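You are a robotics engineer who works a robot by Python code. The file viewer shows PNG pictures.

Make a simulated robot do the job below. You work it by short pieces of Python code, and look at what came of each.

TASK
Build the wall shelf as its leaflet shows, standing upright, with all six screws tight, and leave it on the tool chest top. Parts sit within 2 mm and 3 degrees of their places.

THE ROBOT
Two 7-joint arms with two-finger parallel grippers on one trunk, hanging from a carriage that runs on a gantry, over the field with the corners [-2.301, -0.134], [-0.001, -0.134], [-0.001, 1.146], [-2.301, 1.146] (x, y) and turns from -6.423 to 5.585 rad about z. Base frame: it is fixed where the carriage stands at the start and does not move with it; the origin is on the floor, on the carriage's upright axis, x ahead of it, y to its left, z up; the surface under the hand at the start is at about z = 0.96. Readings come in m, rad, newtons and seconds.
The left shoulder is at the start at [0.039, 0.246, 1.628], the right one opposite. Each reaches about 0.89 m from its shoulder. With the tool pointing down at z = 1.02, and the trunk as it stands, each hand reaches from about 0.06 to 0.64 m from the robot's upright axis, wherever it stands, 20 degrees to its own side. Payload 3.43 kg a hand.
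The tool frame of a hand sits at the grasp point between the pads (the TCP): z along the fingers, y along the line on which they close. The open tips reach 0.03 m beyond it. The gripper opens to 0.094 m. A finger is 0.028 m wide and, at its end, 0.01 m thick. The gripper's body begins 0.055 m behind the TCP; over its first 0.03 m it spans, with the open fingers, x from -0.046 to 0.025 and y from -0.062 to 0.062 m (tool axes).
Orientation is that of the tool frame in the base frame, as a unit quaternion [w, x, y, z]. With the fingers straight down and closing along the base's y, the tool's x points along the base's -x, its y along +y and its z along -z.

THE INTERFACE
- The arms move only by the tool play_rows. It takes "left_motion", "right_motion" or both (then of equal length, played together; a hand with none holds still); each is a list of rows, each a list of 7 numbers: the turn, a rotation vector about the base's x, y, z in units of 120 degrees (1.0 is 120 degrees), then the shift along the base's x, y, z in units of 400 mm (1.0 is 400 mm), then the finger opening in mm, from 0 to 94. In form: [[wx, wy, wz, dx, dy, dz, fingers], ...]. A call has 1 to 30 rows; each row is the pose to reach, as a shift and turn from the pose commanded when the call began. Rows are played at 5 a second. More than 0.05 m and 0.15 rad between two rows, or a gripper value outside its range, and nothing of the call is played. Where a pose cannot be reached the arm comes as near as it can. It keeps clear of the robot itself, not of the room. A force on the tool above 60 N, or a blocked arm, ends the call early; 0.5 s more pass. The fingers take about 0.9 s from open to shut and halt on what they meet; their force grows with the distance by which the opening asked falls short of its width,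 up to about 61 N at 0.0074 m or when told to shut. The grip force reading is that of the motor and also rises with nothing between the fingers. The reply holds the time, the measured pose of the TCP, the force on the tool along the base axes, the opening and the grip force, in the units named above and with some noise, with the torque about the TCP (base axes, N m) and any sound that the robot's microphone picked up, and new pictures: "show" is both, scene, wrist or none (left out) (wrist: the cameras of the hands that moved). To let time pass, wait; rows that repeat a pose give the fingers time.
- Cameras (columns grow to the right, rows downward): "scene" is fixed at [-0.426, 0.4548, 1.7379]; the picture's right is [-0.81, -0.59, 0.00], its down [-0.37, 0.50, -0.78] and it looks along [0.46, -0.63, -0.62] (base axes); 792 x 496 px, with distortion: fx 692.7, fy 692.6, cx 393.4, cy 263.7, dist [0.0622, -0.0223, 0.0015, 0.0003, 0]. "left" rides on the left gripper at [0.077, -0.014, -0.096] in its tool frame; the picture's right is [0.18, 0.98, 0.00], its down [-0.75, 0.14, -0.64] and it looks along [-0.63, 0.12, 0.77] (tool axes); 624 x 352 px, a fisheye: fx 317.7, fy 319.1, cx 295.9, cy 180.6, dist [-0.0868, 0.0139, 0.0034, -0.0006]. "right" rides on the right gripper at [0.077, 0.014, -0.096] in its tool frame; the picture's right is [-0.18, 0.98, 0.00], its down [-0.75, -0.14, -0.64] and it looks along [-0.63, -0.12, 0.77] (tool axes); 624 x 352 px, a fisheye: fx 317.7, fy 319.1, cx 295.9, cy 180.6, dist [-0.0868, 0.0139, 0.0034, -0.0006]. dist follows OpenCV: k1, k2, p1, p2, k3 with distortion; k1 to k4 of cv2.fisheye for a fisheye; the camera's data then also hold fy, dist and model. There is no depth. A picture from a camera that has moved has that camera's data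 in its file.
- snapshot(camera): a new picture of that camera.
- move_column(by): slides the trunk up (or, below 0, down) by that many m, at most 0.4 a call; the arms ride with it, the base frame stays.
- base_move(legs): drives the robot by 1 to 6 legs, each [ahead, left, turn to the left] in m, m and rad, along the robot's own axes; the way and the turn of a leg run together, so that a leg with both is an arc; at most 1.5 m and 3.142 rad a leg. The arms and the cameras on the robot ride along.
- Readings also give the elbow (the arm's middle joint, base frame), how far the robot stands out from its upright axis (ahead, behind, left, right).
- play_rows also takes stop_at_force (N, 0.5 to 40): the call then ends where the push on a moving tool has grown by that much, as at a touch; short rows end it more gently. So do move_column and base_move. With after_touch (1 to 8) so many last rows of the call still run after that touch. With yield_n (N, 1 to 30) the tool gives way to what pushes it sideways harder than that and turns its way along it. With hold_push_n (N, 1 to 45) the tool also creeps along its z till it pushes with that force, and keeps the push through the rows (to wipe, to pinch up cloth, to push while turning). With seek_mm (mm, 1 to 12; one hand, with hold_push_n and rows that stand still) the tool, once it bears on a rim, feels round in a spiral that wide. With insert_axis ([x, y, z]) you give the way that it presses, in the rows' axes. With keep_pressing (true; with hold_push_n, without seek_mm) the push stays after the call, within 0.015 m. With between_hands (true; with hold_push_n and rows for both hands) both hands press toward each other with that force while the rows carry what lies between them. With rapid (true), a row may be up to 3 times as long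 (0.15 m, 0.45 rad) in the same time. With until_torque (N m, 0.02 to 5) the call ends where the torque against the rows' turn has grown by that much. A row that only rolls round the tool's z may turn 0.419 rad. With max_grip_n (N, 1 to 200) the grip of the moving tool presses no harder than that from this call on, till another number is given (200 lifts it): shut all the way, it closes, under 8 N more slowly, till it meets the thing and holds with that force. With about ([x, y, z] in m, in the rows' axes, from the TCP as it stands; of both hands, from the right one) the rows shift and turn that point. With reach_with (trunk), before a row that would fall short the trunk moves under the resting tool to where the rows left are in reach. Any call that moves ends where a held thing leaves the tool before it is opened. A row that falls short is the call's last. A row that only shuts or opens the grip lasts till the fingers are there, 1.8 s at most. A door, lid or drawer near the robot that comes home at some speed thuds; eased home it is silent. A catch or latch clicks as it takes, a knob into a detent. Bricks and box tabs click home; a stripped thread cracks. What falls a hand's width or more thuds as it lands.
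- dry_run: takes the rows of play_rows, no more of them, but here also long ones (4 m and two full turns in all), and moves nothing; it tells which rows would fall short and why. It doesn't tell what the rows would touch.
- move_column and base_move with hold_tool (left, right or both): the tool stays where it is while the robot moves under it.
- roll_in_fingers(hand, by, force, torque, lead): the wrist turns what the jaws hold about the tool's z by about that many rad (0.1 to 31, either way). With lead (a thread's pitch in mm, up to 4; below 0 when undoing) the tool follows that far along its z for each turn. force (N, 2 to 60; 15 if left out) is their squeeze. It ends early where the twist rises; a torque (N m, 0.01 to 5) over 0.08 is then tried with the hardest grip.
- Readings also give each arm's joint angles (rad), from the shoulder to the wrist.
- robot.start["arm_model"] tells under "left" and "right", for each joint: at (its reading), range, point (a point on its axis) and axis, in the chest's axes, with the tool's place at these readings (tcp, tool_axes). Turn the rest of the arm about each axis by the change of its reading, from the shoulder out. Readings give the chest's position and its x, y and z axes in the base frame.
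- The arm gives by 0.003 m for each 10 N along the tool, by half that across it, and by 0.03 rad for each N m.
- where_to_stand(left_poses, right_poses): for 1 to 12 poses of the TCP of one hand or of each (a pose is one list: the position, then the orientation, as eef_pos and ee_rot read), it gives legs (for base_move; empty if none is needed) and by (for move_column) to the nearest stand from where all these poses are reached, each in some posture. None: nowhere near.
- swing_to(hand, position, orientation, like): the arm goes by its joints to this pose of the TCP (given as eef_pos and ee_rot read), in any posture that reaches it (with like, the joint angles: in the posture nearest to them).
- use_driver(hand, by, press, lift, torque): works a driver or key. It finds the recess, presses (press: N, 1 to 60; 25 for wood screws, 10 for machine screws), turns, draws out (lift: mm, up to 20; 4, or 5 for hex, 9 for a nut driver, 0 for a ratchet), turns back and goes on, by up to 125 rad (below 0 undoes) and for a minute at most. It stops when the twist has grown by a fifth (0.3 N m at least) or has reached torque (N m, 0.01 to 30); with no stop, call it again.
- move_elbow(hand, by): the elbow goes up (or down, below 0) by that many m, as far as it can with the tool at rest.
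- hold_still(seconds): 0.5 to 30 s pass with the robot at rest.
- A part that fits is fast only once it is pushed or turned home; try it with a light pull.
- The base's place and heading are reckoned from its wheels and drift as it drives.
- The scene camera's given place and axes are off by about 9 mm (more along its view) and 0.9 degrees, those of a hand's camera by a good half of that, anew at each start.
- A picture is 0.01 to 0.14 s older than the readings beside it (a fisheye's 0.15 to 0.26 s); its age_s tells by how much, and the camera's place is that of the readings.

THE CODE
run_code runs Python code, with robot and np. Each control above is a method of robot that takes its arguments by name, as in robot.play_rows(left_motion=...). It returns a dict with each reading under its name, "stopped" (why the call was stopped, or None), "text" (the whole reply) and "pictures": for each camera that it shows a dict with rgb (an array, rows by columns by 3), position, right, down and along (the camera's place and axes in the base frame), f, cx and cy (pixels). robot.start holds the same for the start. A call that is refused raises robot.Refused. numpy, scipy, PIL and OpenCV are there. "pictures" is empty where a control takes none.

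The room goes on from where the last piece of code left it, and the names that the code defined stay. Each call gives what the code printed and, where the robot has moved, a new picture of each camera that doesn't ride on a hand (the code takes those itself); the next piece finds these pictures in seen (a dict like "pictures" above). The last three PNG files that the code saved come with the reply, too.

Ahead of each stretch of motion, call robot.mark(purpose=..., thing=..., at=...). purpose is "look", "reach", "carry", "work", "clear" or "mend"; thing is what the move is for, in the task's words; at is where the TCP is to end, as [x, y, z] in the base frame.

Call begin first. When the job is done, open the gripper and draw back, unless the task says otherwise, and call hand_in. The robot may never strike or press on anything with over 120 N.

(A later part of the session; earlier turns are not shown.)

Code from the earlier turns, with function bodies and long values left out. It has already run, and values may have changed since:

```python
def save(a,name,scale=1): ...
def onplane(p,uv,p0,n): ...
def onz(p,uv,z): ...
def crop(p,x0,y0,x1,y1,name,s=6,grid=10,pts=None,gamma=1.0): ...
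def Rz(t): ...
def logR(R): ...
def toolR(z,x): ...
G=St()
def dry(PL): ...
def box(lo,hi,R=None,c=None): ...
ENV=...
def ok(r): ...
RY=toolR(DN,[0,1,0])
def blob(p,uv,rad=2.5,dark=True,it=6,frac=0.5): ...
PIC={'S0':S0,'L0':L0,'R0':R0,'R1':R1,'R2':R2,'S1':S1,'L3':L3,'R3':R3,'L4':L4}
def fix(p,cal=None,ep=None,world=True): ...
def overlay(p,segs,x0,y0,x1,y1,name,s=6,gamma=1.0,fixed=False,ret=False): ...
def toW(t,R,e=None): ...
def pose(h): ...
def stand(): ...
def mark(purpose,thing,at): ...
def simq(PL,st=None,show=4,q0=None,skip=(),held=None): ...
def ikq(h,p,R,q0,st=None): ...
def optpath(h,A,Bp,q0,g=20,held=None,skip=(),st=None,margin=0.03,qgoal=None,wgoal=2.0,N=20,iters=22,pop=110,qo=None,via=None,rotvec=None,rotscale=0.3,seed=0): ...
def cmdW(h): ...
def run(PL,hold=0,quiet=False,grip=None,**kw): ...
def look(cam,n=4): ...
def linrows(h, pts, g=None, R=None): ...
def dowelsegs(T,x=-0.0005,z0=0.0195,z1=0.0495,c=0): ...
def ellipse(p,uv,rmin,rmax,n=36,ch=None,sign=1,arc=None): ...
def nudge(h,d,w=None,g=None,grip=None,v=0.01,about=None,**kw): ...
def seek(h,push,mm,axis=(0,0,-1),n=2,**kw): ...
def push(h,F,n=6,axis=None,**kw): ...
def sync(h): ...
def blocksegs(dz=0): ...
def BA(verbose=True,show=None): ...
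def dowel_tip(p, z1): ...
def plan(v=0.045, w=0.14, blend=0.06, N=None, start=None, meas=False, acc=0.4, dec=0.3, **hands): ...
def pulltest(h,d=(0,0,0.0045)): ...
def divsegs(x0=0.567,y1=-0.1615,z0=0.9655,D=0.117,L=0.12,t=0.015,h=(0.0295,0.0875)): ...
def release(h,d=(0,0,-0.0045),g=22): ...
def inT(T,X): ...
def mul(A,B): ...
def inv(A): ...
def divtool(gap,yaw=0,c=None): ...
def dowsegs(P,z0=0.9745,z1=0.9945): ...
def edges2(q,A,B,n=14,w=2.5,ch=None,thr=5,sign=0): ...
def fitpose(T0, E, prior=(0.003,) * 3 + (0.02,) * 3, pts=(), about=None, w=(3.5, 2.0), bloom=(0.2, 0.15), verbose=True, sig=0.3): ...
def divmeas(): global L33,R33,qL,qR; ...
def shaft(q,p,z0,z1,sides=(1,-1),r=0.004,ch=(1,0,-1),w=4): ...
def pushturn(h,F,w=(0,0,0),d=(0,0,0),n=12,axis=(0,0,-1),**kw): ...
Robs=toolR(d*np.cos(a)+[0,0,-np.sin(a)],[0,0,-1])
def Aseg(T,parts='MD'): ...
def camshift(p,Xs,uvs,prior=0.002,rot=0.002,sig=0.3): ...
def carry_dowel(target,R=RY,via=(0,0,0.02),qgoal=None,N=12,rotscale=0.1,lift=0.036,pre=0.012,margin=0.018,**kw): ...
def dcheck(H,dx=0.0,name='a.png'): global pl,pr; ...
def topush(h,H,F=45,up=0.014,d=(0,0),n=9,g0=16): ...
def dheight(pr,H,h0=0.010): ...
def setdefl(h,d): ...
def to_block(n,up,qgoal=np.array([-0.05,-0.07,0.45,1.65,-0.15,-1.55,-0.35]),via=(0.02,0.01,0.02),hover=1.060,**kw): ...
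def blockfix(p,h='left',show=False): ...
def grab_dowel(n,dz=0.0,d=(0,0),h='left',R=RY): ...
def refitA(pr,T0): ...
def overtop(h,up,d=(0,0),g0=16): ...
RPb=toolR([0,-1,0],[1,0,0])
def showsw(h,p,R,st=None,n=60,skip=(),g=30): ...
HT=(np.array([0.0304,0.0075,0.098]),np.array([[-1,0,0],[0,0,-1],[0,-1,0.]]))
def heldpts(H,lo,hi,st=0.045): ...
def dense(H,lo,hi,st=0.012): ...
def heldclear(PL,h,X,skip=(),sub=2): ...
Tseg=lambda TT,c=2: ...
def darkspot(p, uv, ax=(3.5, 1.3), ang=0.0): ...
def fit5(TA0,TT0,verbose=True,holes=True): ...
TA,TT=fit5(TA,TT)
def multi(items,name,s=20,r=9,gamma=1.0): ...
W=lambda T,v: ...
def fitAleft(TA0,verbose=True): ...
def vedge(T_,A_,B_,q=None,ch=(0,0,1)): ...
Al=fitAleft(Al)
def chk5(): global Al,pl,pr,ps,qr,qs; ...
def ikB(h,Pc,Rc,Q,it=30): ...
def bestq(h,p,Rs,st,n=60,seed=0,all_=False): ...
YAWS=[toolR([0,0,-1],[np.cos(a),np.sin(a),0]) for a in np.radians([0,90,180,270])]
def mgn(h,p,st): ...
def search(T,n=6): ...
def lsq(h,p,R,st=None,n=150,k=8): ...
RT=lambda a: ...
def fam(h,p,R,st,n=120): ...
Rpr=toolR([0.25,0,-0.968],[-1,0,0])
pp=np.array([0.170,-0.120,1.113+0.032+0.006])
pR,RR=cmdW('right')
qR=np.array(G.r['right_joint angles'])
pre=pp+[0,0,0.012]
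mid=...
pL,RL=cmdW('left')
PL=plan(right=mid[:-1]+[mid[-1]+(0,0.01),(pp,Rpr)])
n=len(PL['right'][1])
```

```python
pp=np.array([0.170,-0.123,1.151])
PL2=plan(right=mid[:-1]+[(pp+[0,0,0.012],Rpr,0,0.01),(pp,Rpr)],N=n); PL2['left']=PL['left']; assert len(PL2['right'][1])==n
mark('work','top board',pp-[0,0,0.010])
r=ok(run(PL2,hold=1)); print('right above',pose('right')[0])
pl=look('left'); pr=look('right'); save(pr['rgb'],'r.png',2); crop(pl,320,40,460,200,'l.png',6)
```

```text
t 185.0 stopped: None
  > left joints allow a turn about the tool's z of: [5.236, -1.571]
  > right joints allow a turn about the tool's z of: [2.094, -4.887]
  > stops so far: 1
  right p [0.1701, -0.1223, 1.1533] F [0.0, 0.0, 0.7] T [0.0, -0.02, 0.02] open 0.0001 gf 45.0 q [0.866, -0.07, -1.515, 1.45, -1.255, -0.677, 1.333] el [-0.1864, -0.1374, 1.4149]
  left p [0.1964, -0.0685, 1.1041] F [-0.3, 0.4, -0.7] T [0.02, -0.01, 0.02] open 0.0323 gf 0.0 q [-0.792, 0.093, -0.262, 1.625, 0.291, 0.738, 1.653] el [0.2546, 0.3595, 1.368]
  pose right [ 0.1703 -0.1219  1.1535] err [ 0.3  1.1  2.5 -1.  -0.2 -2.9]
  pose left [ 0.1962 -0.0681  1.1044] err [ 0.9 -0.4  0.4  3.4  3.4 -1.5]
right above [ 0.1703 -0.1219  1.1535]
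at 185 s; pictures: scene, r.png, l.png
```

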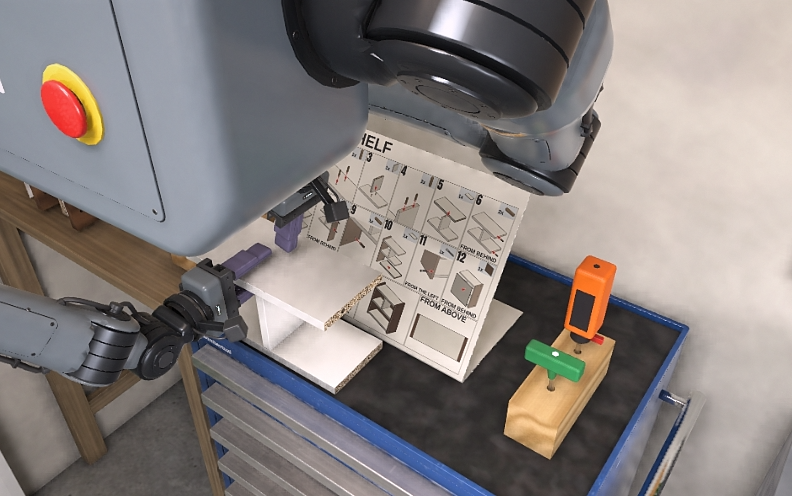

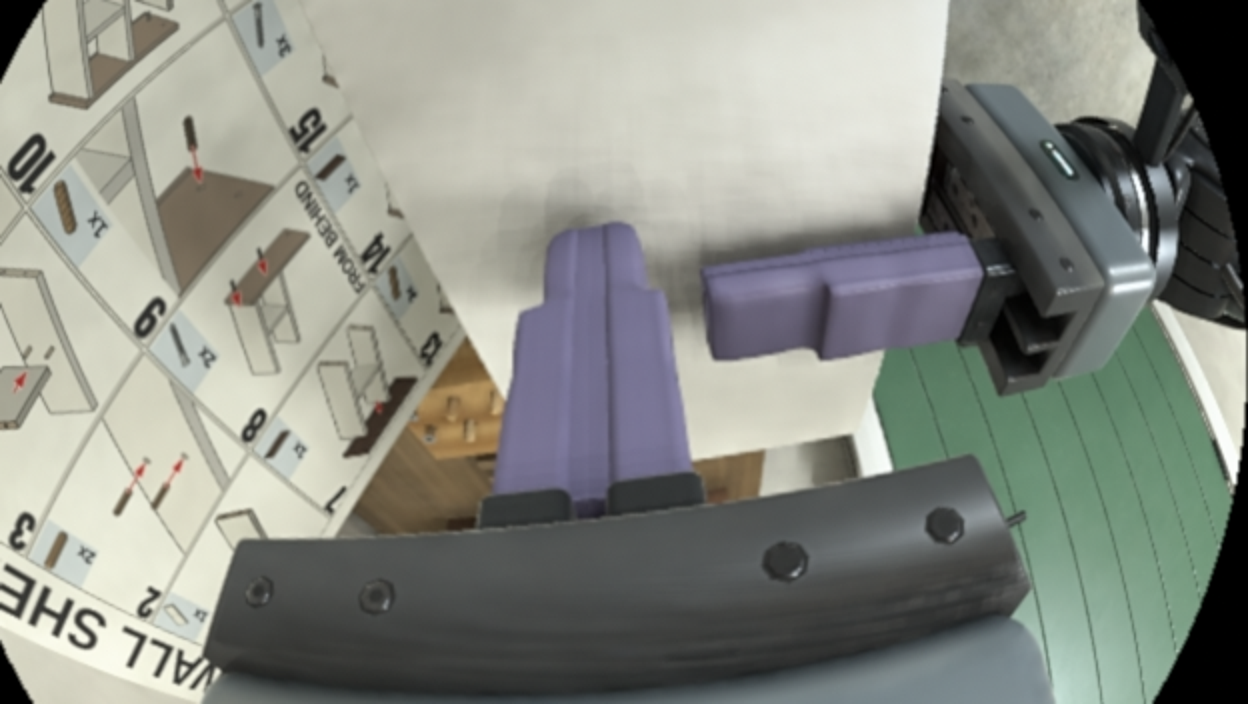

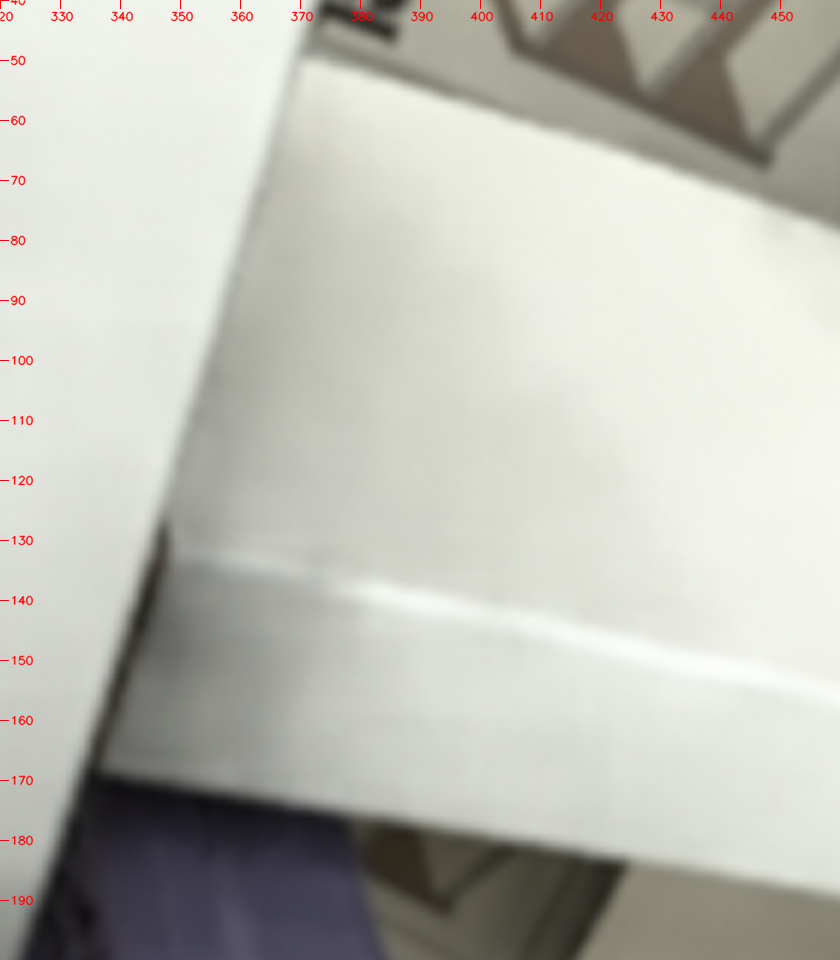

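```python
p0,_=cmdW('right')
r=ok(run(linrows('right',[(p0+[0,0,-0.007],0.007),(p0+[-0.004,0.003,-0.029],0.005)]),hold=3))
pl=look('left'); crop(pl,320,40,460,200,'l.png',6); print(r['left_force'])
```

```text
t 186.9 stopped: None
  > left_mean force: [-0.03, -0.16, -0.24]
  > right_mean force: [-3.33, 1.0, 45.87]
  > right joints allow a turn about the tool's z of: [2.269, -4.887]
  > stops so far: 1
  right p [0.1713, -0.1225, 1.1419] F [-3.1, 0.8, 45.0] T [0.07, 0.4, 0.0] open 0.0001 gf 45.5 q [0.85, -0.061, -1.531, 1.435, -1.208, -0.684, 1.288] el [-0.1846, -0.1321, 1.4061]
  pose right [ 0.171  -0.1221  1.1416] err [ 5.  -2.1 19.6 -5.8 -7.1 -1.5]
[0.7, -0.9, 0.0]
at 187 s; pictures: scene, l.png
```

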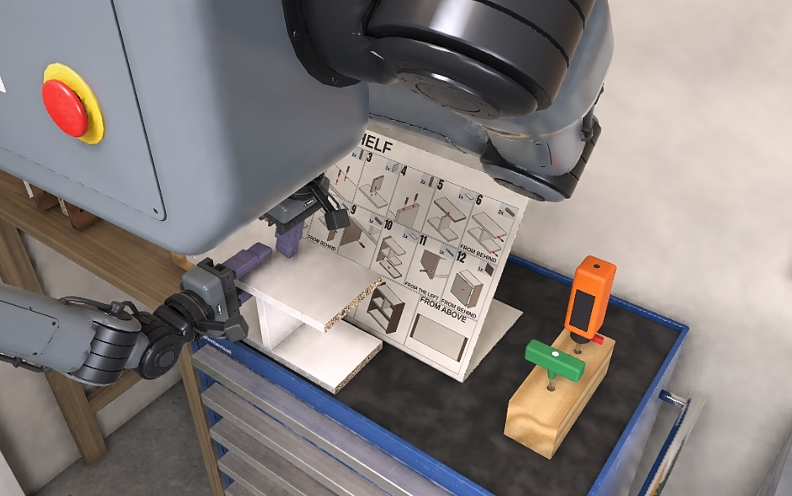

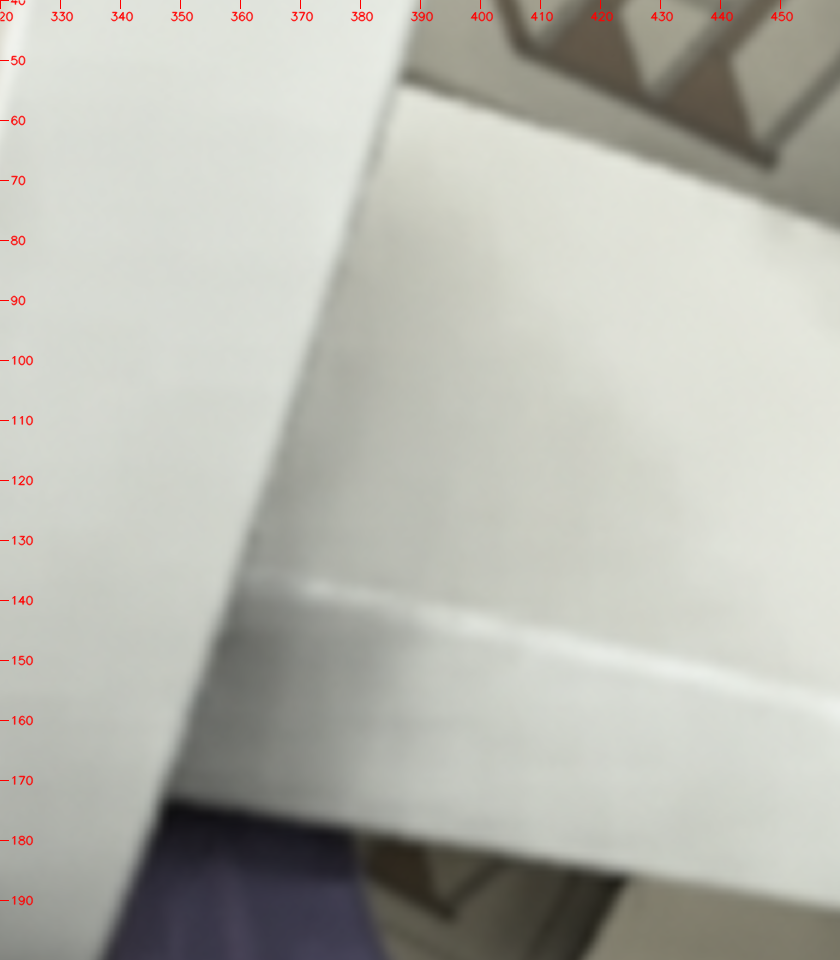

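```python
ql=fix(pl)
E=[(ql,[-.0075,0,.012],[-.0075,0,.07]),(ql,[.0075,.117,.012],[.0075,.117,.09]),(ql,[-.06,0,.0075],[-.012,0,.0075]),(ql,[.135,.005,.0075],[.135,.04,.0075]),(ql,[.10,0,.0075],[.13,0,.0075]),(ql,[-.03,.117,-.0075],[.04,.117,-.0075])]
Al=fitpose(Al,E,prior=(0.002,0.002,0.002,0.002,0.002,0.004),about=(0,0.06,0.1)); print(Al[0],logR(Al[1]))
for z in(0.1265,0.1415):
    m=edges2(ql,W(Al,[-0.045,.13,z]),W(Al,[0.0,.13,z]),n=12,w=6,thr=2)
    X=(onplane(ql,[k[1] for k in m],W(Al,[0,.13,0]),Al[1][:,1])-Al[0])@Al[1]; print(z,(X[:,[0,2]]*1000).round(1).T)
overlay(pl,Aseg(Al,'MDT'),250,0,624,260,'l.png',4)
ps=look('scene',8); overlay(ps,Aseg(TA,'MDT'),235,235,395,400,'s.png',6)
```

```text
fit d(mm,mrad) [ 1.09 -0.55 -1.52 -1.45 -1.56 -1.04] sd [0.22 0.36 0.49 2.9  1.44 1.54] bloom 0.20 [(14, -0.24, 0.12), (14, 0.09, 0.08), (14, -0.02, 0.05), (14, -0.18, 0.05), (14, 0.39, 0.09), (14, -0.18, 0.07)]
[ 0.1657 -0.1646  0.9672] [-0.0007  0.0015  0.0096]
0.1265 [[-45.  -40.9 -36.8 -32.8 -28.7 -24.7 -20.6 -16.5 -12.5  -8.4  -4.3  -0.2]
 [127.7 127.7 127.6 127.8 127.8 127.8 127.8 127.8 127.7 127.7 127.6 127.5]]
0.1415 [[-40.9 -36.8 -32.8 -28.7 -24.6 -20.5 -16.4 -12.3  -8.2  -4.2  -0.1]
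 [142.2 142.2 142.2 142.2 142.3 142.2 142.1 142.3 142.3 142.3 142.3]]
at 187 s; pictures: l.png, s.png
```

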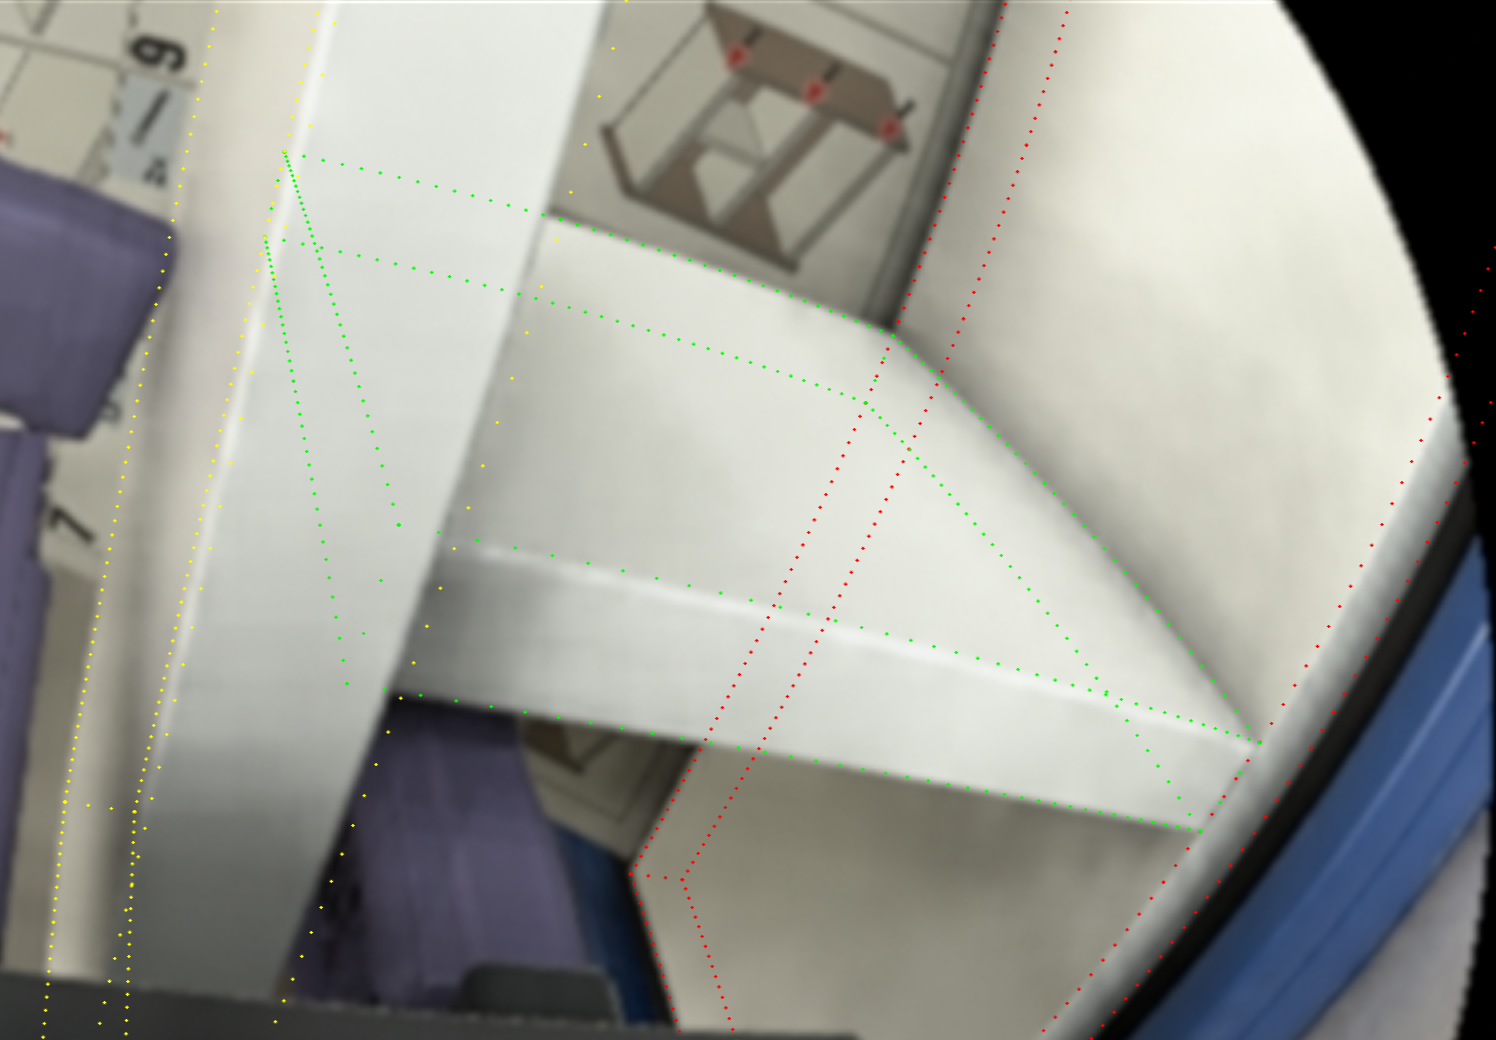

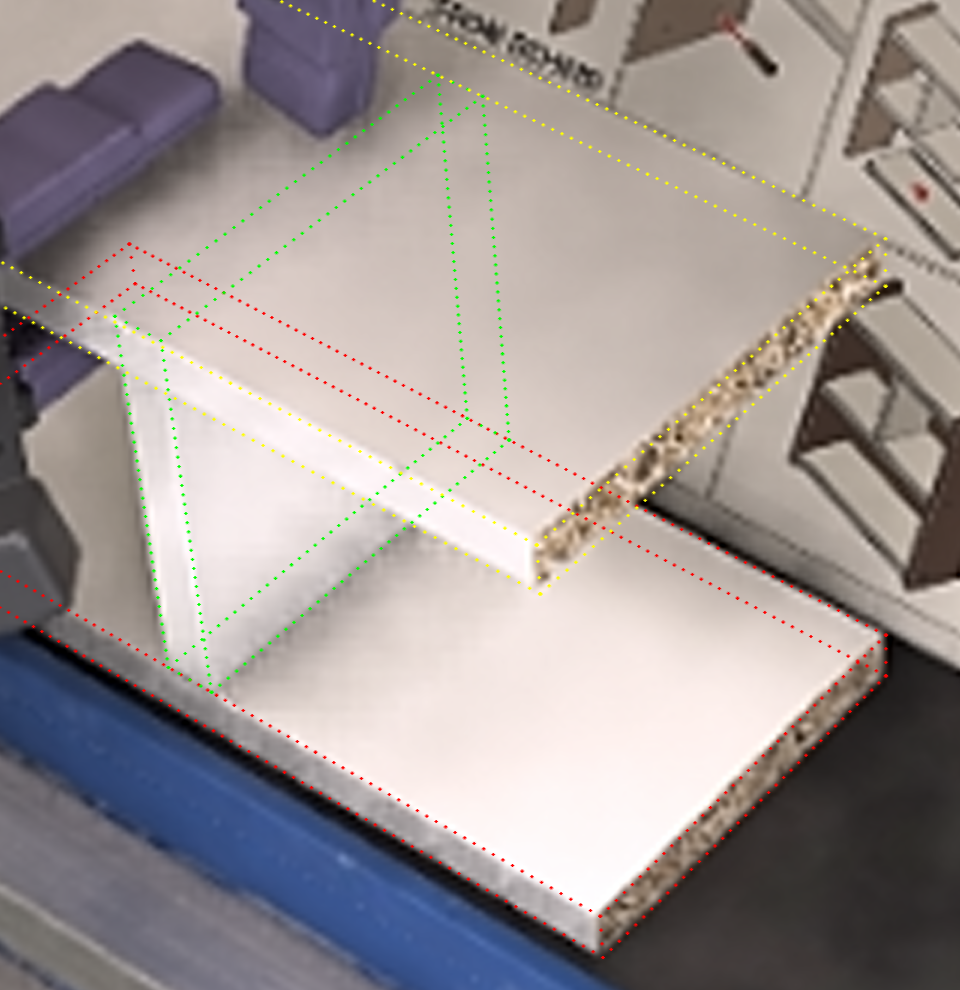

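```python
toA=lambda X:(X-Al[0])@Al[1]
print('divider top (before)',toA(onplane(ql,[[346.0,140],[340.6,157]],W(Al,[0,.117,0]),Al[1][:,1]))*1000)
print('T lower before',toA(onplane(ql,[[343.8,140],[338.4,157]],W(Al,[0,.130,0]),Al[1][:,1]))*1000)
print('T lower now',toA(onplane(ql,[[357.8,140],[352.6,157]],W(Al,[0,.130,0]),Al[1][:,1]))*1000)
```

```text
divider top (before) [[ -4.2802 117.     126.7157]
 [  2.0611 117.     126.6821]]
T lower before [[-11.7633 130.     131.185 ]
 [ -6.4594 130.     131.1755]]
T lower now [[-12.5028 130.     127.6714]
 [ -7.1963 130.     127.4917]]
at 187 s; pictures: none, as the robot has not moved
```

```python
def tz(p):
    q=fix(p); A=fitpose(Al,[(q,)+e[1:] for e in E],prior=(0.002,0.002,0.002,0.001,0.001,0.002),about=(0,0.06,0.1),verbose=False)
    m=edges2(q,W(A,[-0.045,.13,0.1275]),W(A,[0.0,.13,0.1275]),n=12,w=6,thr=2); uv=np.array([k[1] for k in m]); k=np.polyfit(uv[:,1],uv[:,0],1)
    return np.polyval(k,100).round(2),(np.median(((onplane(q,uv,W(A,[0,.13,0]),A[1][:,1])-A[0])@A[1])[:,2])*1000).round(2)
print(tz(pl))
r=ok(nudge('right',[-0.001,0.0003,-0.003],hold=2,quiet=True)); print(r['right_mean force'])
pl=look('left'); print(tz(pl))
```

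```text
(np.float64(370.25), np.float64(127.88))
[-3.87, 0.41, 52.39]
(np.float64(371.53), np.float64(127.88))
at 188 s; pictures: scene
```

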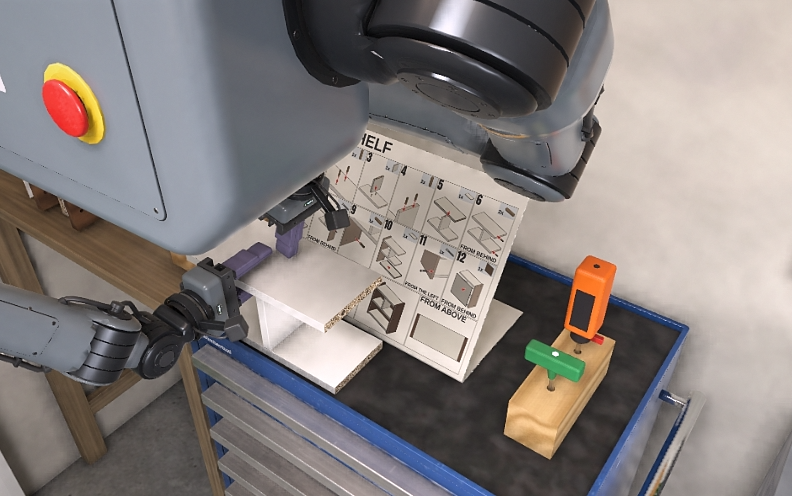

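```python
ENV['top']=box([0.030,-0.167,1.094],[0.304,-0.034,1.110])
def Robs_(pitch,yaw=0.0): 
    z=Rz(np.radians(yaw))@np.array([np.cos(np.radians(pitch)),0,-np.sin(np.radians(pitch))]); return toolR(z,[0,0,-1])
S1=(-0.006,0.265,-1.533,1.6288)
for pit,yw in[(25,0),(25,-20),(35,-20)]:
    print(pit,yw)
    for st in(stand(),S1): lsq('right',[-0.205,-0.085,1.264],Robs_(pit,yw),st,k=3,n=100); print()
print(Robs.round(2))
```

```text
25 0
    [-0.57  0.97  0.12  2.16 -1.07  0.38  0.29] mg 0.35 cg 0.193 el [-0.53  0.18  1.45]
    [-0.61  1.24 -0.06  2.19 -0.71  0.45  0.38] mg 0.32 cg 0.193 el [-0.57  0.14  1.52]
    [-0.4   1.45 -0.42  2.2  -0.42  0.49  0.46] mg 0.31 cg 0.193 el [-0.58  0.1   1.57]

    [ 0.    1.14 -0.42  1.95 -0.88  0.49  0.43] mg 0.56 cg 0.193 el [-0.55  0.18  1.47]
    [ 0.23  1.27 -0.79  1.97 -0.65  0.54  0.51] mg 0.54 cg 0.193 el [-0.57  0.15  1.52]
    [ 0.53  1.33 -1.17  1.98 -0.5   0.57  0.57] mg 0.53 cg 0.192 el [-0.57  0.14  1.54]

25 -20
    [-0.76  0.56  0.39  2.28 -1.13  0.16  0.32] mg 0.24 cg 0.188 el [-0.45  0.28  1.4 ]
    [-0.89  0.84  0.27  2.3  -0.78  0.22  0.39] mg 0.22 cg 0.190 el [-0.51  0.26  1.47]
    [-0.93  1.63 -0.25  2.31  0.21  0.28  0.61] mg 0.20 cg 0.189 el [-0.59  0.08  1.61]

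    [-0.44  0.86  0.08  2.11 -0.89  0.19  0.5 ] mg 0.41 cg 0.188 el [-0.51  0.27  1.42]
    [-0.41  1.2  -0.22  2.13 -0.45  0.27  0.63] mg 0.38 cg 0.189 el [-0.56  0.23  1.5 ]
    [ 0.    1.4  -0.8   2.14 -0.15  0.3   0.73] mg 0.37 cg 0.189 el [-0.58  0.18  1.55]

35 -20
    [-0.74  0.62  0.38  2.37 -1.16 -0.03  0.45] mg 0.14 cg 0.183 el [-0.46  0.27  1.41]
    [-0.88  0.92  0.28  2.39 -0.79  0.03  0.5 ] mg 0.13 cg 0.184 el [-0.53  0.24  1.48]
    [-0.93  1.8  -0.26  2.4   0.25  0.07  0.69] mg 0.12 cg 0.185 el [-0.58  0.03  1.65]

    [-0.36  0.8   0.12  2.17 -1.09 -0.02  0.58] mg 0.35 cg 0.183 el [-0.5   0.26  1.4 ]
    [-0.37  1.13 -0.12  2.19 -0.7   0.07  0.68] mg 0.32 cg 0.185 el [-0.56  0.23  1.48]
    [ 0.09  1.42 -0.78  2.21 -0.33  0.12  0.79] mg 0.30 cg 0.186 el [-0.58  0.17  1.56]

[[-0.35  0.37  0.86]
 [ 0.14  0.93 -0.34]
 [-0.93 -0.   -0.37]]
at 188 s; pictures: none, as the robot has not moved
```

```python
pob=np.array([-0.205,-0.095,1.264]); Rob=Robs_(25,-20)
up=np.array([0.168,-0.123,1.165]); q1=ikq('right',up,Rpr,G.r['right_joint angles'])
mid=optpath('right',(up,Rpr),(pob,Rob),q1,0,None,margin=0.03,qgoal=np.array([-0.45,0.9,0.0,2.25,-0.85,0.2,0.5]),wgoal=0.3,N=14,via=(0,0,0.02),rotscale=0.2)
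PL=plan(right=[(up,Rpr,0,0.012)]+mid); n=len(PL['right'][1])
pm,Rm=pose('left'); pL,RL=cmdW('left'); gT=W(Al,[0.030,0.130-0.0535,0.1345]); d=gT-toW(*pl['tool'])[0]; print(d)
PL['left']=((pL,RL,32),[(pL+d*np.clip((i-4)/4,0,1),RL,32 if i<n-3 else 0) for i in range(n)])
simq(PL,show=2); dry(PL)
```

```text
opt cost 4.31 min clear 0.049 q end [ 0.08  1.57 -1.19  2.3   0.13  0.28  0.61]
[-0.0012 -0.0178 -0.0021]
right
  1 [ 0.167 -0.123  1.159] e0.000 mg0.19 [ 0.87 -0.06 -1.5   1.47 -1.28 -0.68  1.35] el[-0.19 -0.14  1.41] top 0.017 oth0.03 cg0.170 
  3 [ 0.095 -0.135  1.197] e0.000 mg0.27 [ 0.81  0.29 -1.36  1.82 -1.19 -0.56  1.29] el[-0.31 -0.13  1.4 ] top 0.053 oth0.10 cg0.175 
  5 [ 0.013 -0.136  1.22 ] e0.000 mg0.42 [ 0.67  0.67 -1.24  2.09 -0.95 -0.42  1.1 ] el[-0.43 -0.07  1.41] top 0.077 oth0.18 cg0.176 
  7 [-0.07  -0.125  1.233] e0.000 mg0.27 [ 0.42  1.06 -1.15  2.25 -0.55 -0.22  0.82] el[-0.53  0.02  1.46] driver 0.106 oth0.22 cg0.178 
  9 [-0.15  -0.109  1.25 ] e0.000 mg0.21 [ 0.2   1.39 -1.14  2.31 -0.15  0.06  0.66] el[-0.58  0.08  1.54] driver 0.112 oth0.28 cg0.185 
  11 [-0.198 -0.097  1.262] e0.000 mg0.21 [ 0.09  1.55 -1.18  2.3   0.09  0.25  0.62] el[-0.59  0.09  1.59] driver 0.131 oth0.32 cg0.189 
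  12 [-0.205 -0.095  1.264] e0.000 mg0.21 [ 0.08  1.57 -1.19  2.3   0.13  0.28  0.61] el[-0.59  0.09  1.6 ] driver 0.133 oth0.32 cg0.189 
left
  1 [ 0.195 -0.068  1.104] e0.000 mg0.36 [-0.79  0.09 -0.26  1.62  0.29  0.75  1.65] el[0.26 0.36 1.37] dow 0.005 oth0.04 cg0.167 
  3 [ 0.195 -0.068  1.104] e0.000 mg0.36 [-0.79  0.09 -0.26  1.62  0.29  0.75  1.65] el[0.26 0.36 1.37] dow 0.005 oth0.09 cg0.167 
  5 [ 0.195 -0.072  1.103] e0.000 mg0.37 [-0.78  0.09 -0.26  1.62  0.29  0.74  1.65] el[0.26 0.35 1.37] dow 0.005 oth0.17 cg0.167 
  7 [ 0.194 -0.081  1.102] e0.000 mg0.39 [-0.76  0.09 -0.26  1.61  0.29  0.73  1.65] el[0.25 0.35 1.36] top 0.003 oth0.24 cg0.168 
  9 [ 0.194 -0.086  1.102] e0.000 mg0.40 [-0.75  0.08 -0.26  1.61  0.29  0.72  1.65] el[0.25 0.35 1.36] top -0.002 oth0.31 cg0.168 
  11 [ 0.194 -0.086  1.102] e0.000 mg0.40 [-0.75  0.08 -0.26  1.61  0.29  0.72  1.65] el[0.25 0.35 1.36] top -0.003 oth0.35 cg0.168 
  12 [ 0.194 -0.086  1.102] e0.000 mg0.40 [-0.75  0.08 -0.26  1.61  0.29  0.72  1.65] el[0.25 0.35 1.36] top -0.003 oth0.35 cg0.168 
13 rows; dry: every row is in reach
at 188 s; pictures: scene
```

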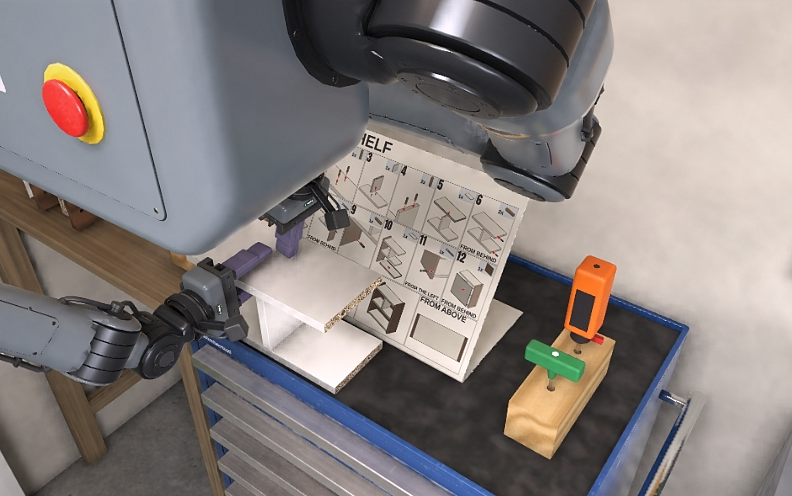

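```python
PL['left']=((pL,RL,32),[(pL+d*np.clip((i-4)/4,0,1),RL,32 if i<n-3 else 27) for i in range(n)])
mark('reach','top board',gT)
r=ok(run(PL,hold=2)); pl=look('left'); pr=look('right'); ps=look('scene')
overlay(pr,Aseg(Al,'MDT'),0,0,624,352,'r.png',2.2); overlay(pl,Aseg(Al,'MDT'),150,0,624,300,'l.png',3); crop(pr,330,0,450,70,'a.png',10)
```

```text
t 190.7 stopped: None
  > left_mean force: [-0.11, 0.29, -0.15]
  > right_mean force: [-0.08, -0.1, 0.5]
  > left joints allow a turn about the tool's z of: [5.236, -1.571]
  > right joints allow a turn about the tool's z of: [2.269, -3.491]
  > stops so far: 1
  right p [-0.204, -0.0962, 1.2644] F [-0.7, -0.7, 0.8] T [0.0, 0.01, 0.02] open 0.0001 gf 45.5 q [0.115, 1.567, -1.223, 2.304, 0.12, 0.267, 0.613] el [-0.5878, 0.0916, 1.6015]
  left p [0.1947, -0.0864, 1.1024] F [0.2, -0.8, 0.2] T [0.01, 0.0, -0.01] open 0.0273 gf 0.0 q [-0.754, 0.089, -0.26, 1.614, 0.281, 0.71, 1.649] el [0.2559, 0.3507, 1.3611]
  pose right [-0.2032 -0.0947  1.2644] err [1.8 0.3 0.4 0.1 2.7 0.2]
  pose left [ 0.1955 -0.0857  1.1023] err [ 1.4 -0.2  0.5  2.9  4.6 -3.9]
at 191 s; pictures: scene, r.png, l.png, a.png
```

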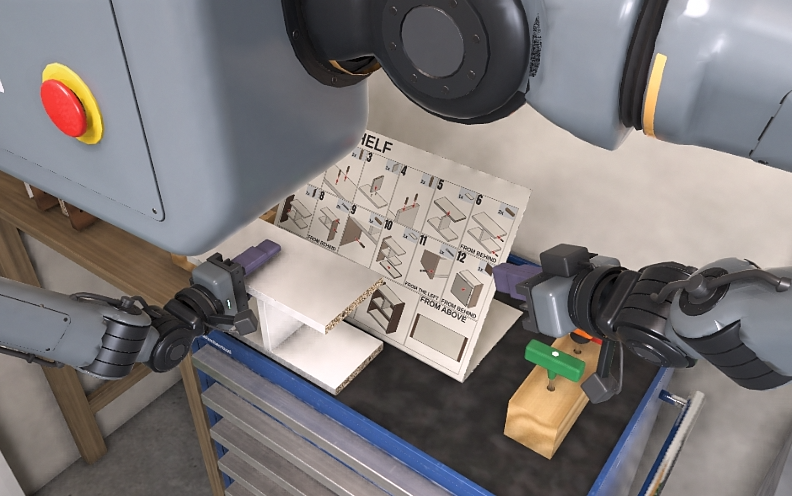

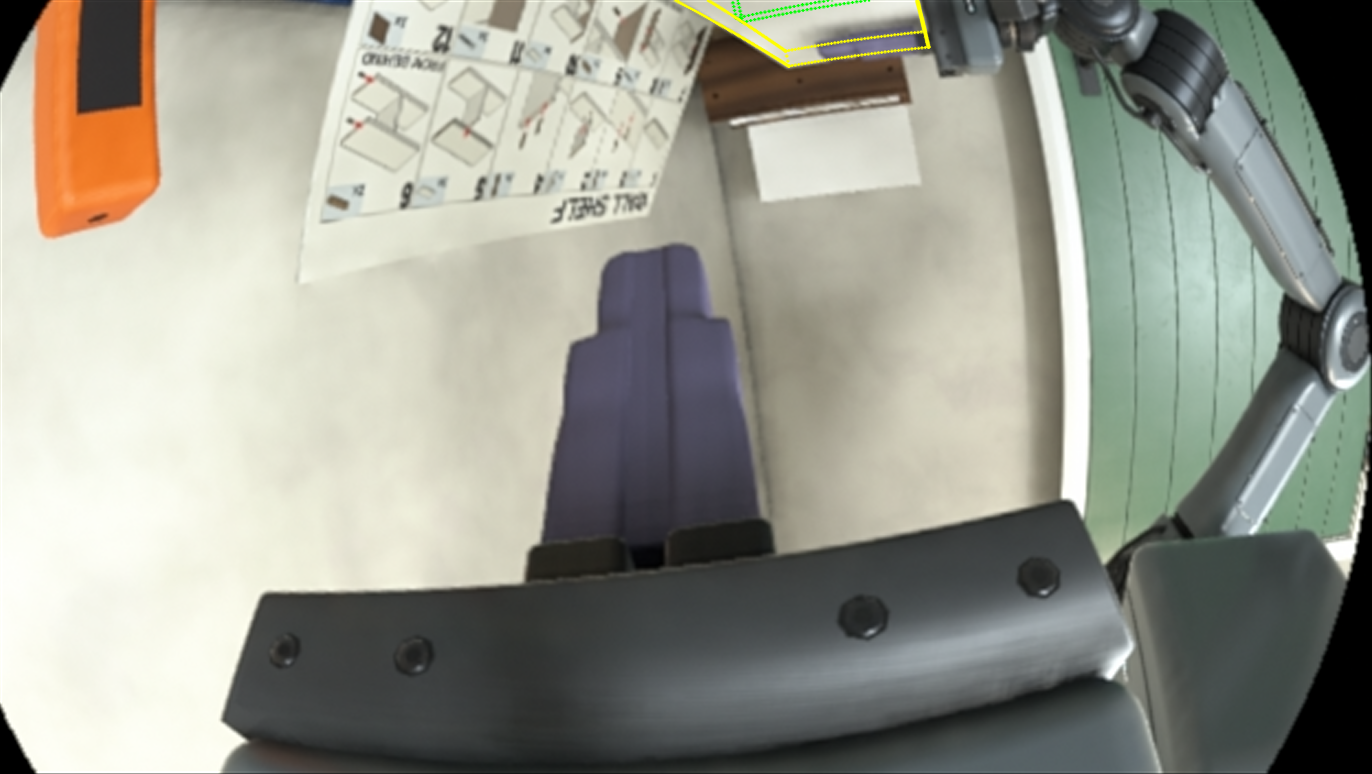

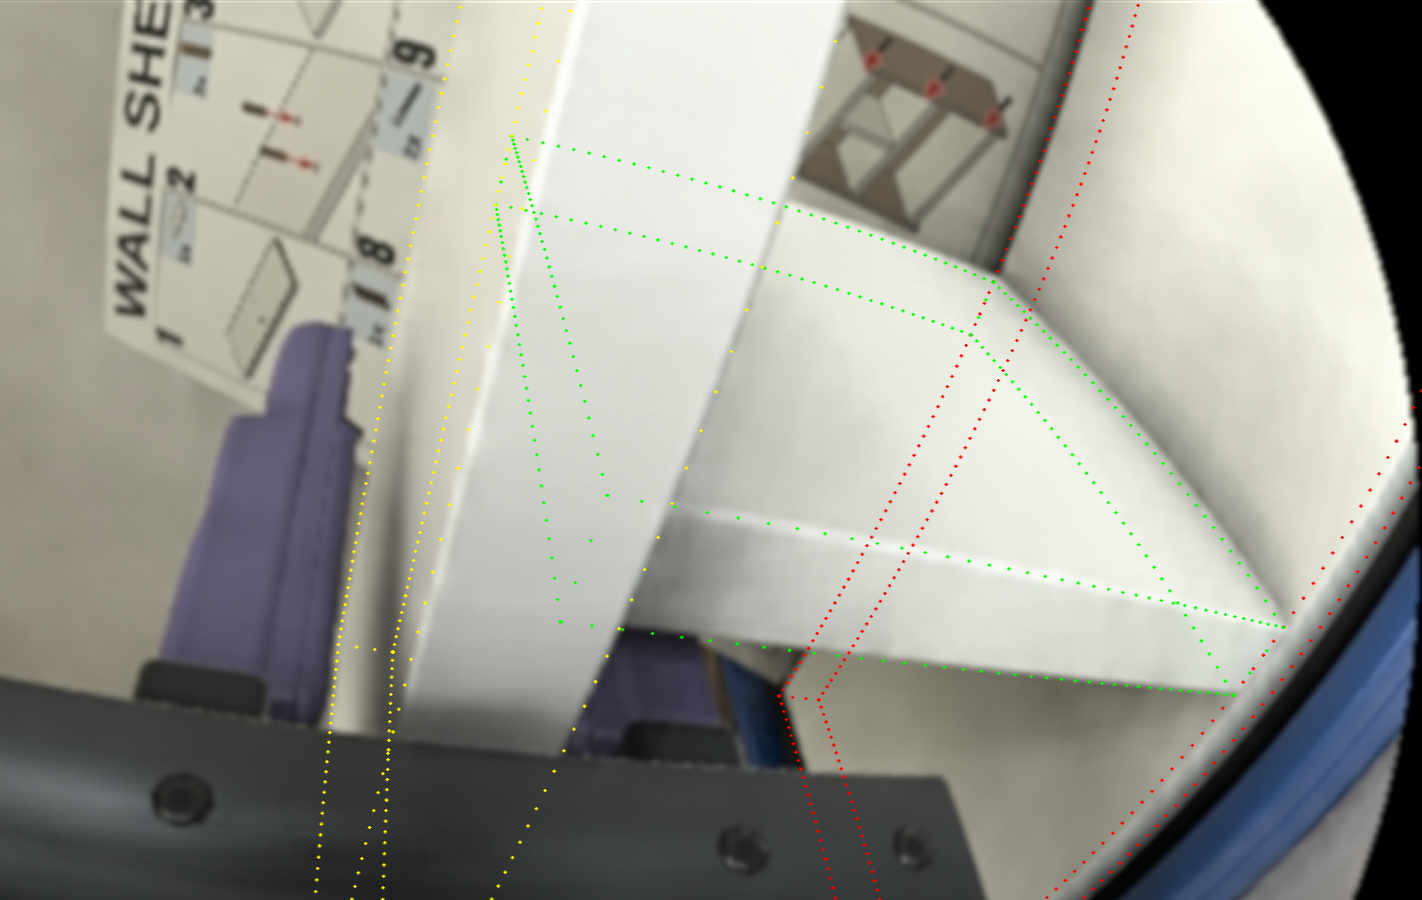

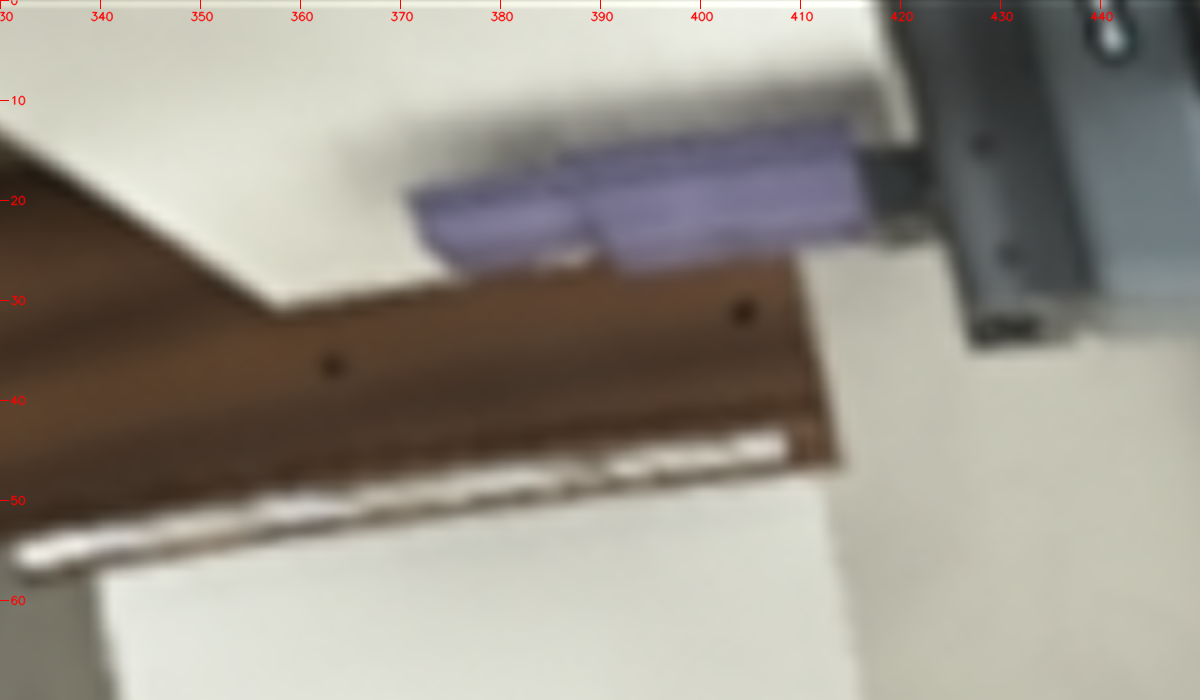

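```python
PIC['R50']=pr; ql=fix(pl)
E=[(ql,[-.0075,0,.012],[-.0075,0,.07]),(ql,[.0075,.117,.012],[.0075,.117,.09]),(ql,[-.06,0,.0075],[-.012,0,.0075]),(ql,[.135,.005,.0075],[.135,.04,.0075]),(ql,[.10,0,.0075],[.13,0,.0075]),(ql,[-.03,.117,-.0075],[.04,.117,-.0075]),(ql,[-.035,.13,.1272],[0,.13,.1272],{'thr':2})]
Al=fitpose(Al,E,prior=(0.002,0.002,0.002,0.002,0.002,0.004),about=(0,0.06,0.1)); HA=mul(inv(toW(*pl['tool'])),Al); print(HA[0],logR(HA[1]@HT[1].T),'T back edge in tool',W(HA,[0.03,.13,.134]))
qr=fix(pr); crop(pr,310,5,425,100,'a.png',11,gamma=0.7)
for uv in[(363.1,36.5),(404.2,31.2),(325.8,43.5)]: b=blob(pr,uv,2.0); print(b,onplane(qr,[b],[0.6763,0,0],[1,0,0]))
print(onplane(qr,[[414.3,46.7],[323,58.5]],[0.6763,0,0],[1,0,0]))
q41=fix(PIC['L41']); crop(PIC['L41'],360,40,520,220,'l.png',6,gamma=0.6)
```

```text
fit d(mm,mrad) [-1.5   0.81 -0.27  2.49  2.6  -1.22] sd [0.23 0.35 0.25 1.51 1.24 1.55] bloom 0.25 [(13, -0.16, 0.06), (14, 0.04, 0.13), (14, 0.01, 0.11), (11, -0.13, 0.27), (9, 0.71, 0.61), (14, -0.15, 0.13), (14, 0.11, 0.36)]
[0.0303 0.1357 0.078 ] [-0.001  -0.0087  0.0057] T back edge in tool [ 0.0022  0.0014 -0.0522]
[363.2168  36.667 ] [[ 0.6763 -0.227   1.0576]]
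[404.3438  31.2968] [[ 0.6763 -0.0919  1.0586]]
[325.0357  43.3711] [[ 0.6763 -0.3572  1.0567]]
[[ 0.6763 -0.0707  1.1117]
 [ 0.6763 -0.3741  1.1066]]
at 191 s; pictures: a.png, l.png
```

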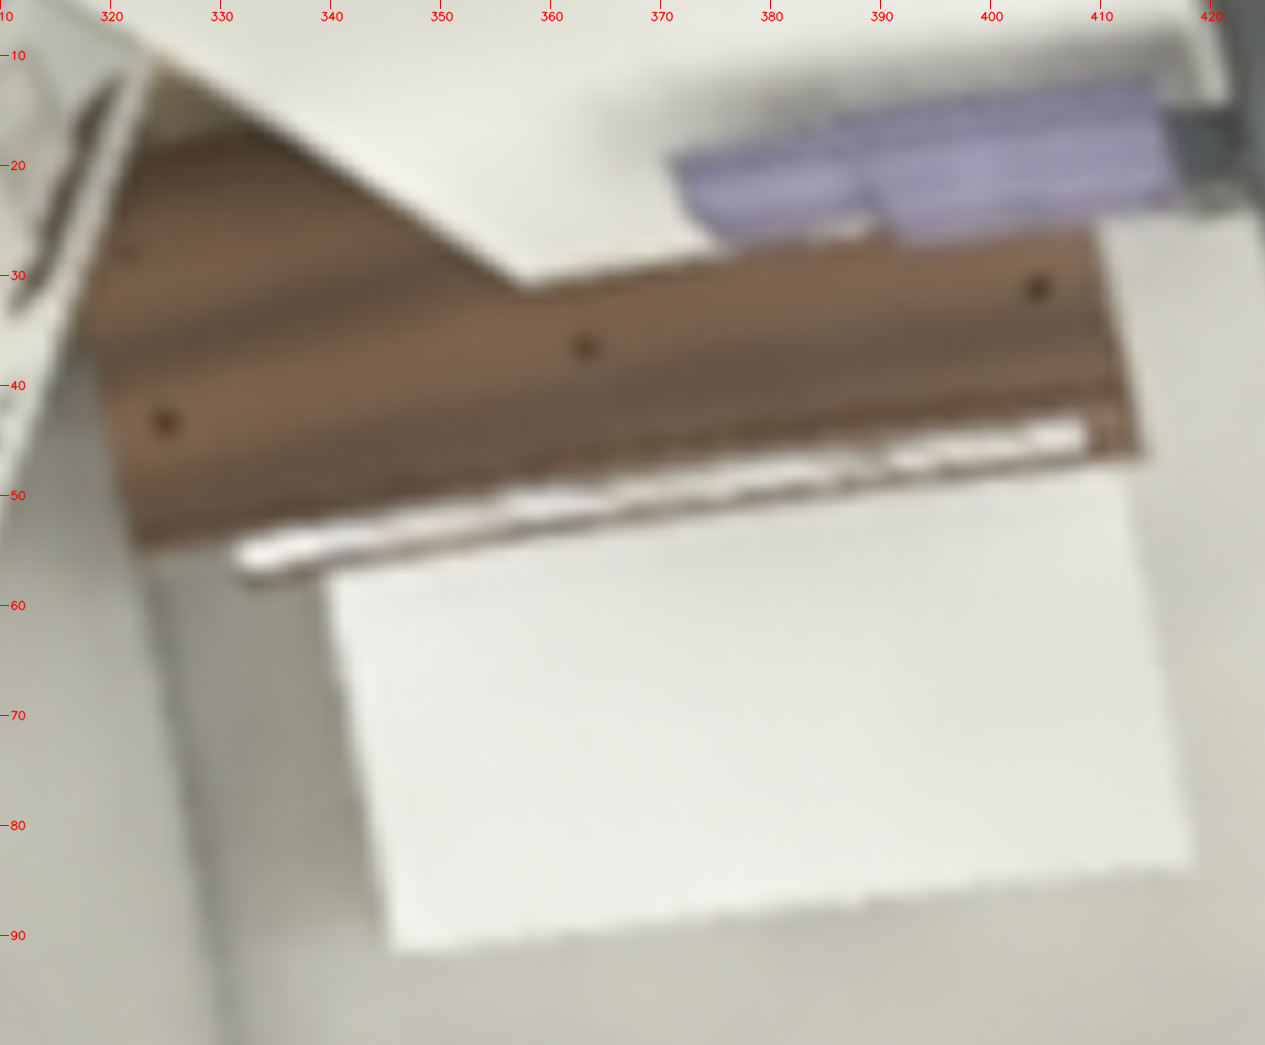

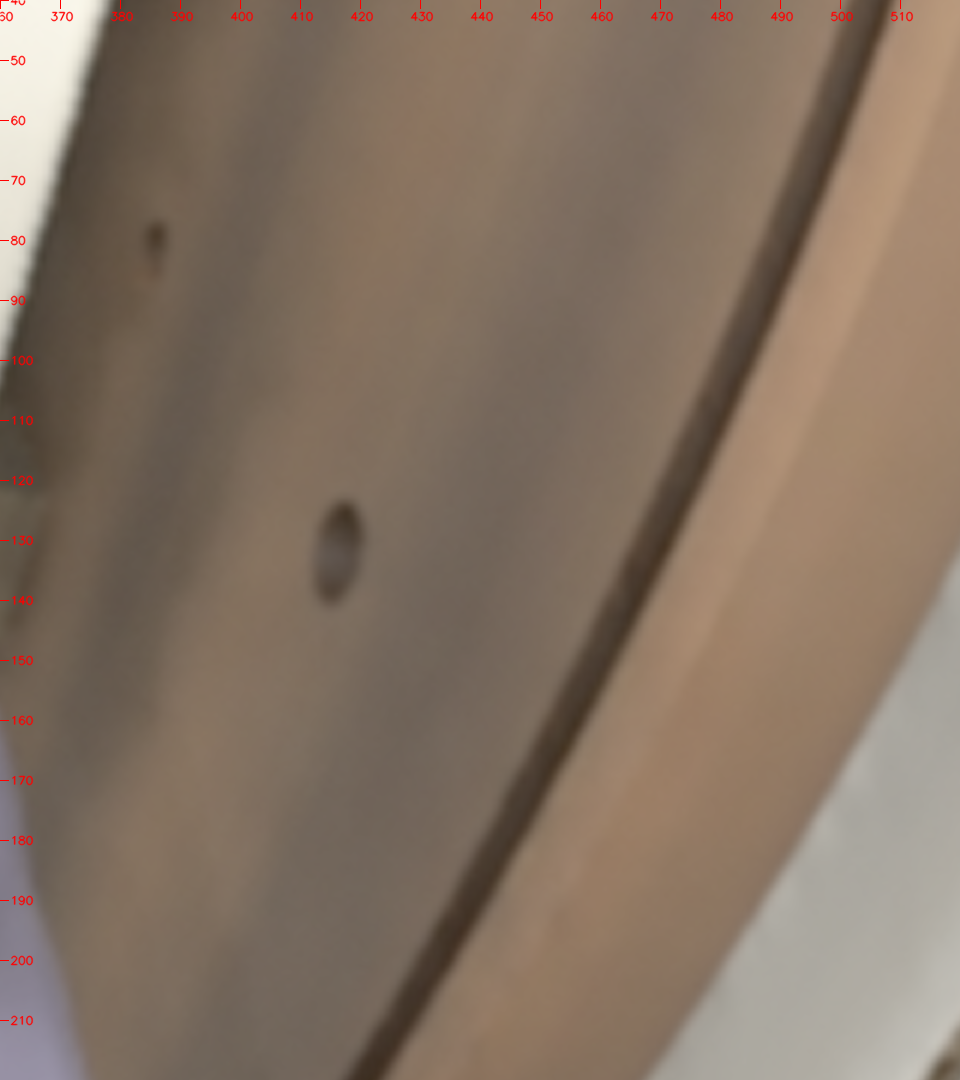

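```python
ps=look('scene',8); qs=fix(ps)
sg=[([-0.2,-0.0365,0.97],[0.3,-0.0365,0.97],0),([-0.2,-0.0285,0.97],[0.3,-0.0285,0.97],0),([-0.107,-0.1715,0.96],[0.31,-0.176,0.96],1)]
overlay(ps,sg,300,320,500,480,'s.png',7,gamma=0.6)
m=edges2(qs,[-0.15,-0.0365,0.97],[0.02,-0.0365,0.97],n=10,w=3,ch=(-1,0,1)); print(onz(qs,[k[1] for k in m],0.97).round(4)[:,:2].T)
m=edges2(qs,[-0.10,-0.172,0.96],[0.02,-0.173,0.96],n=8,w=4); print(onz(qs,[k[1] for k in m],0.96).round(4)[:,:2].T)
for nm in('R23','S23','L24','L30'): print(nm,PIC[nm]['cam'])
```

```text
[[-0.1501 -0.1312 -0.1123 -0.0934 -0.0746 -0.0557 -0.0368 -0.0179  0.001   0.0199]
 [-0.0357 -0.0357 -0.0358 -0.0358 -0.0359 -0.0359 -0.036  -0.0359 -0.0361 -0.036 ]]
[[-0.099  -0.0817 -0.0645 -0.0472 -0.03   -0.0128  0.0045  0.0217]
 [-0.1777 -0.178  -0.1782 -0.1786 -0.1787 -0.1789 -0.1792 -0.1795]]
R23 right
S23 scene
L24 left
L30 left
at 191 s; pictures: s.png
```

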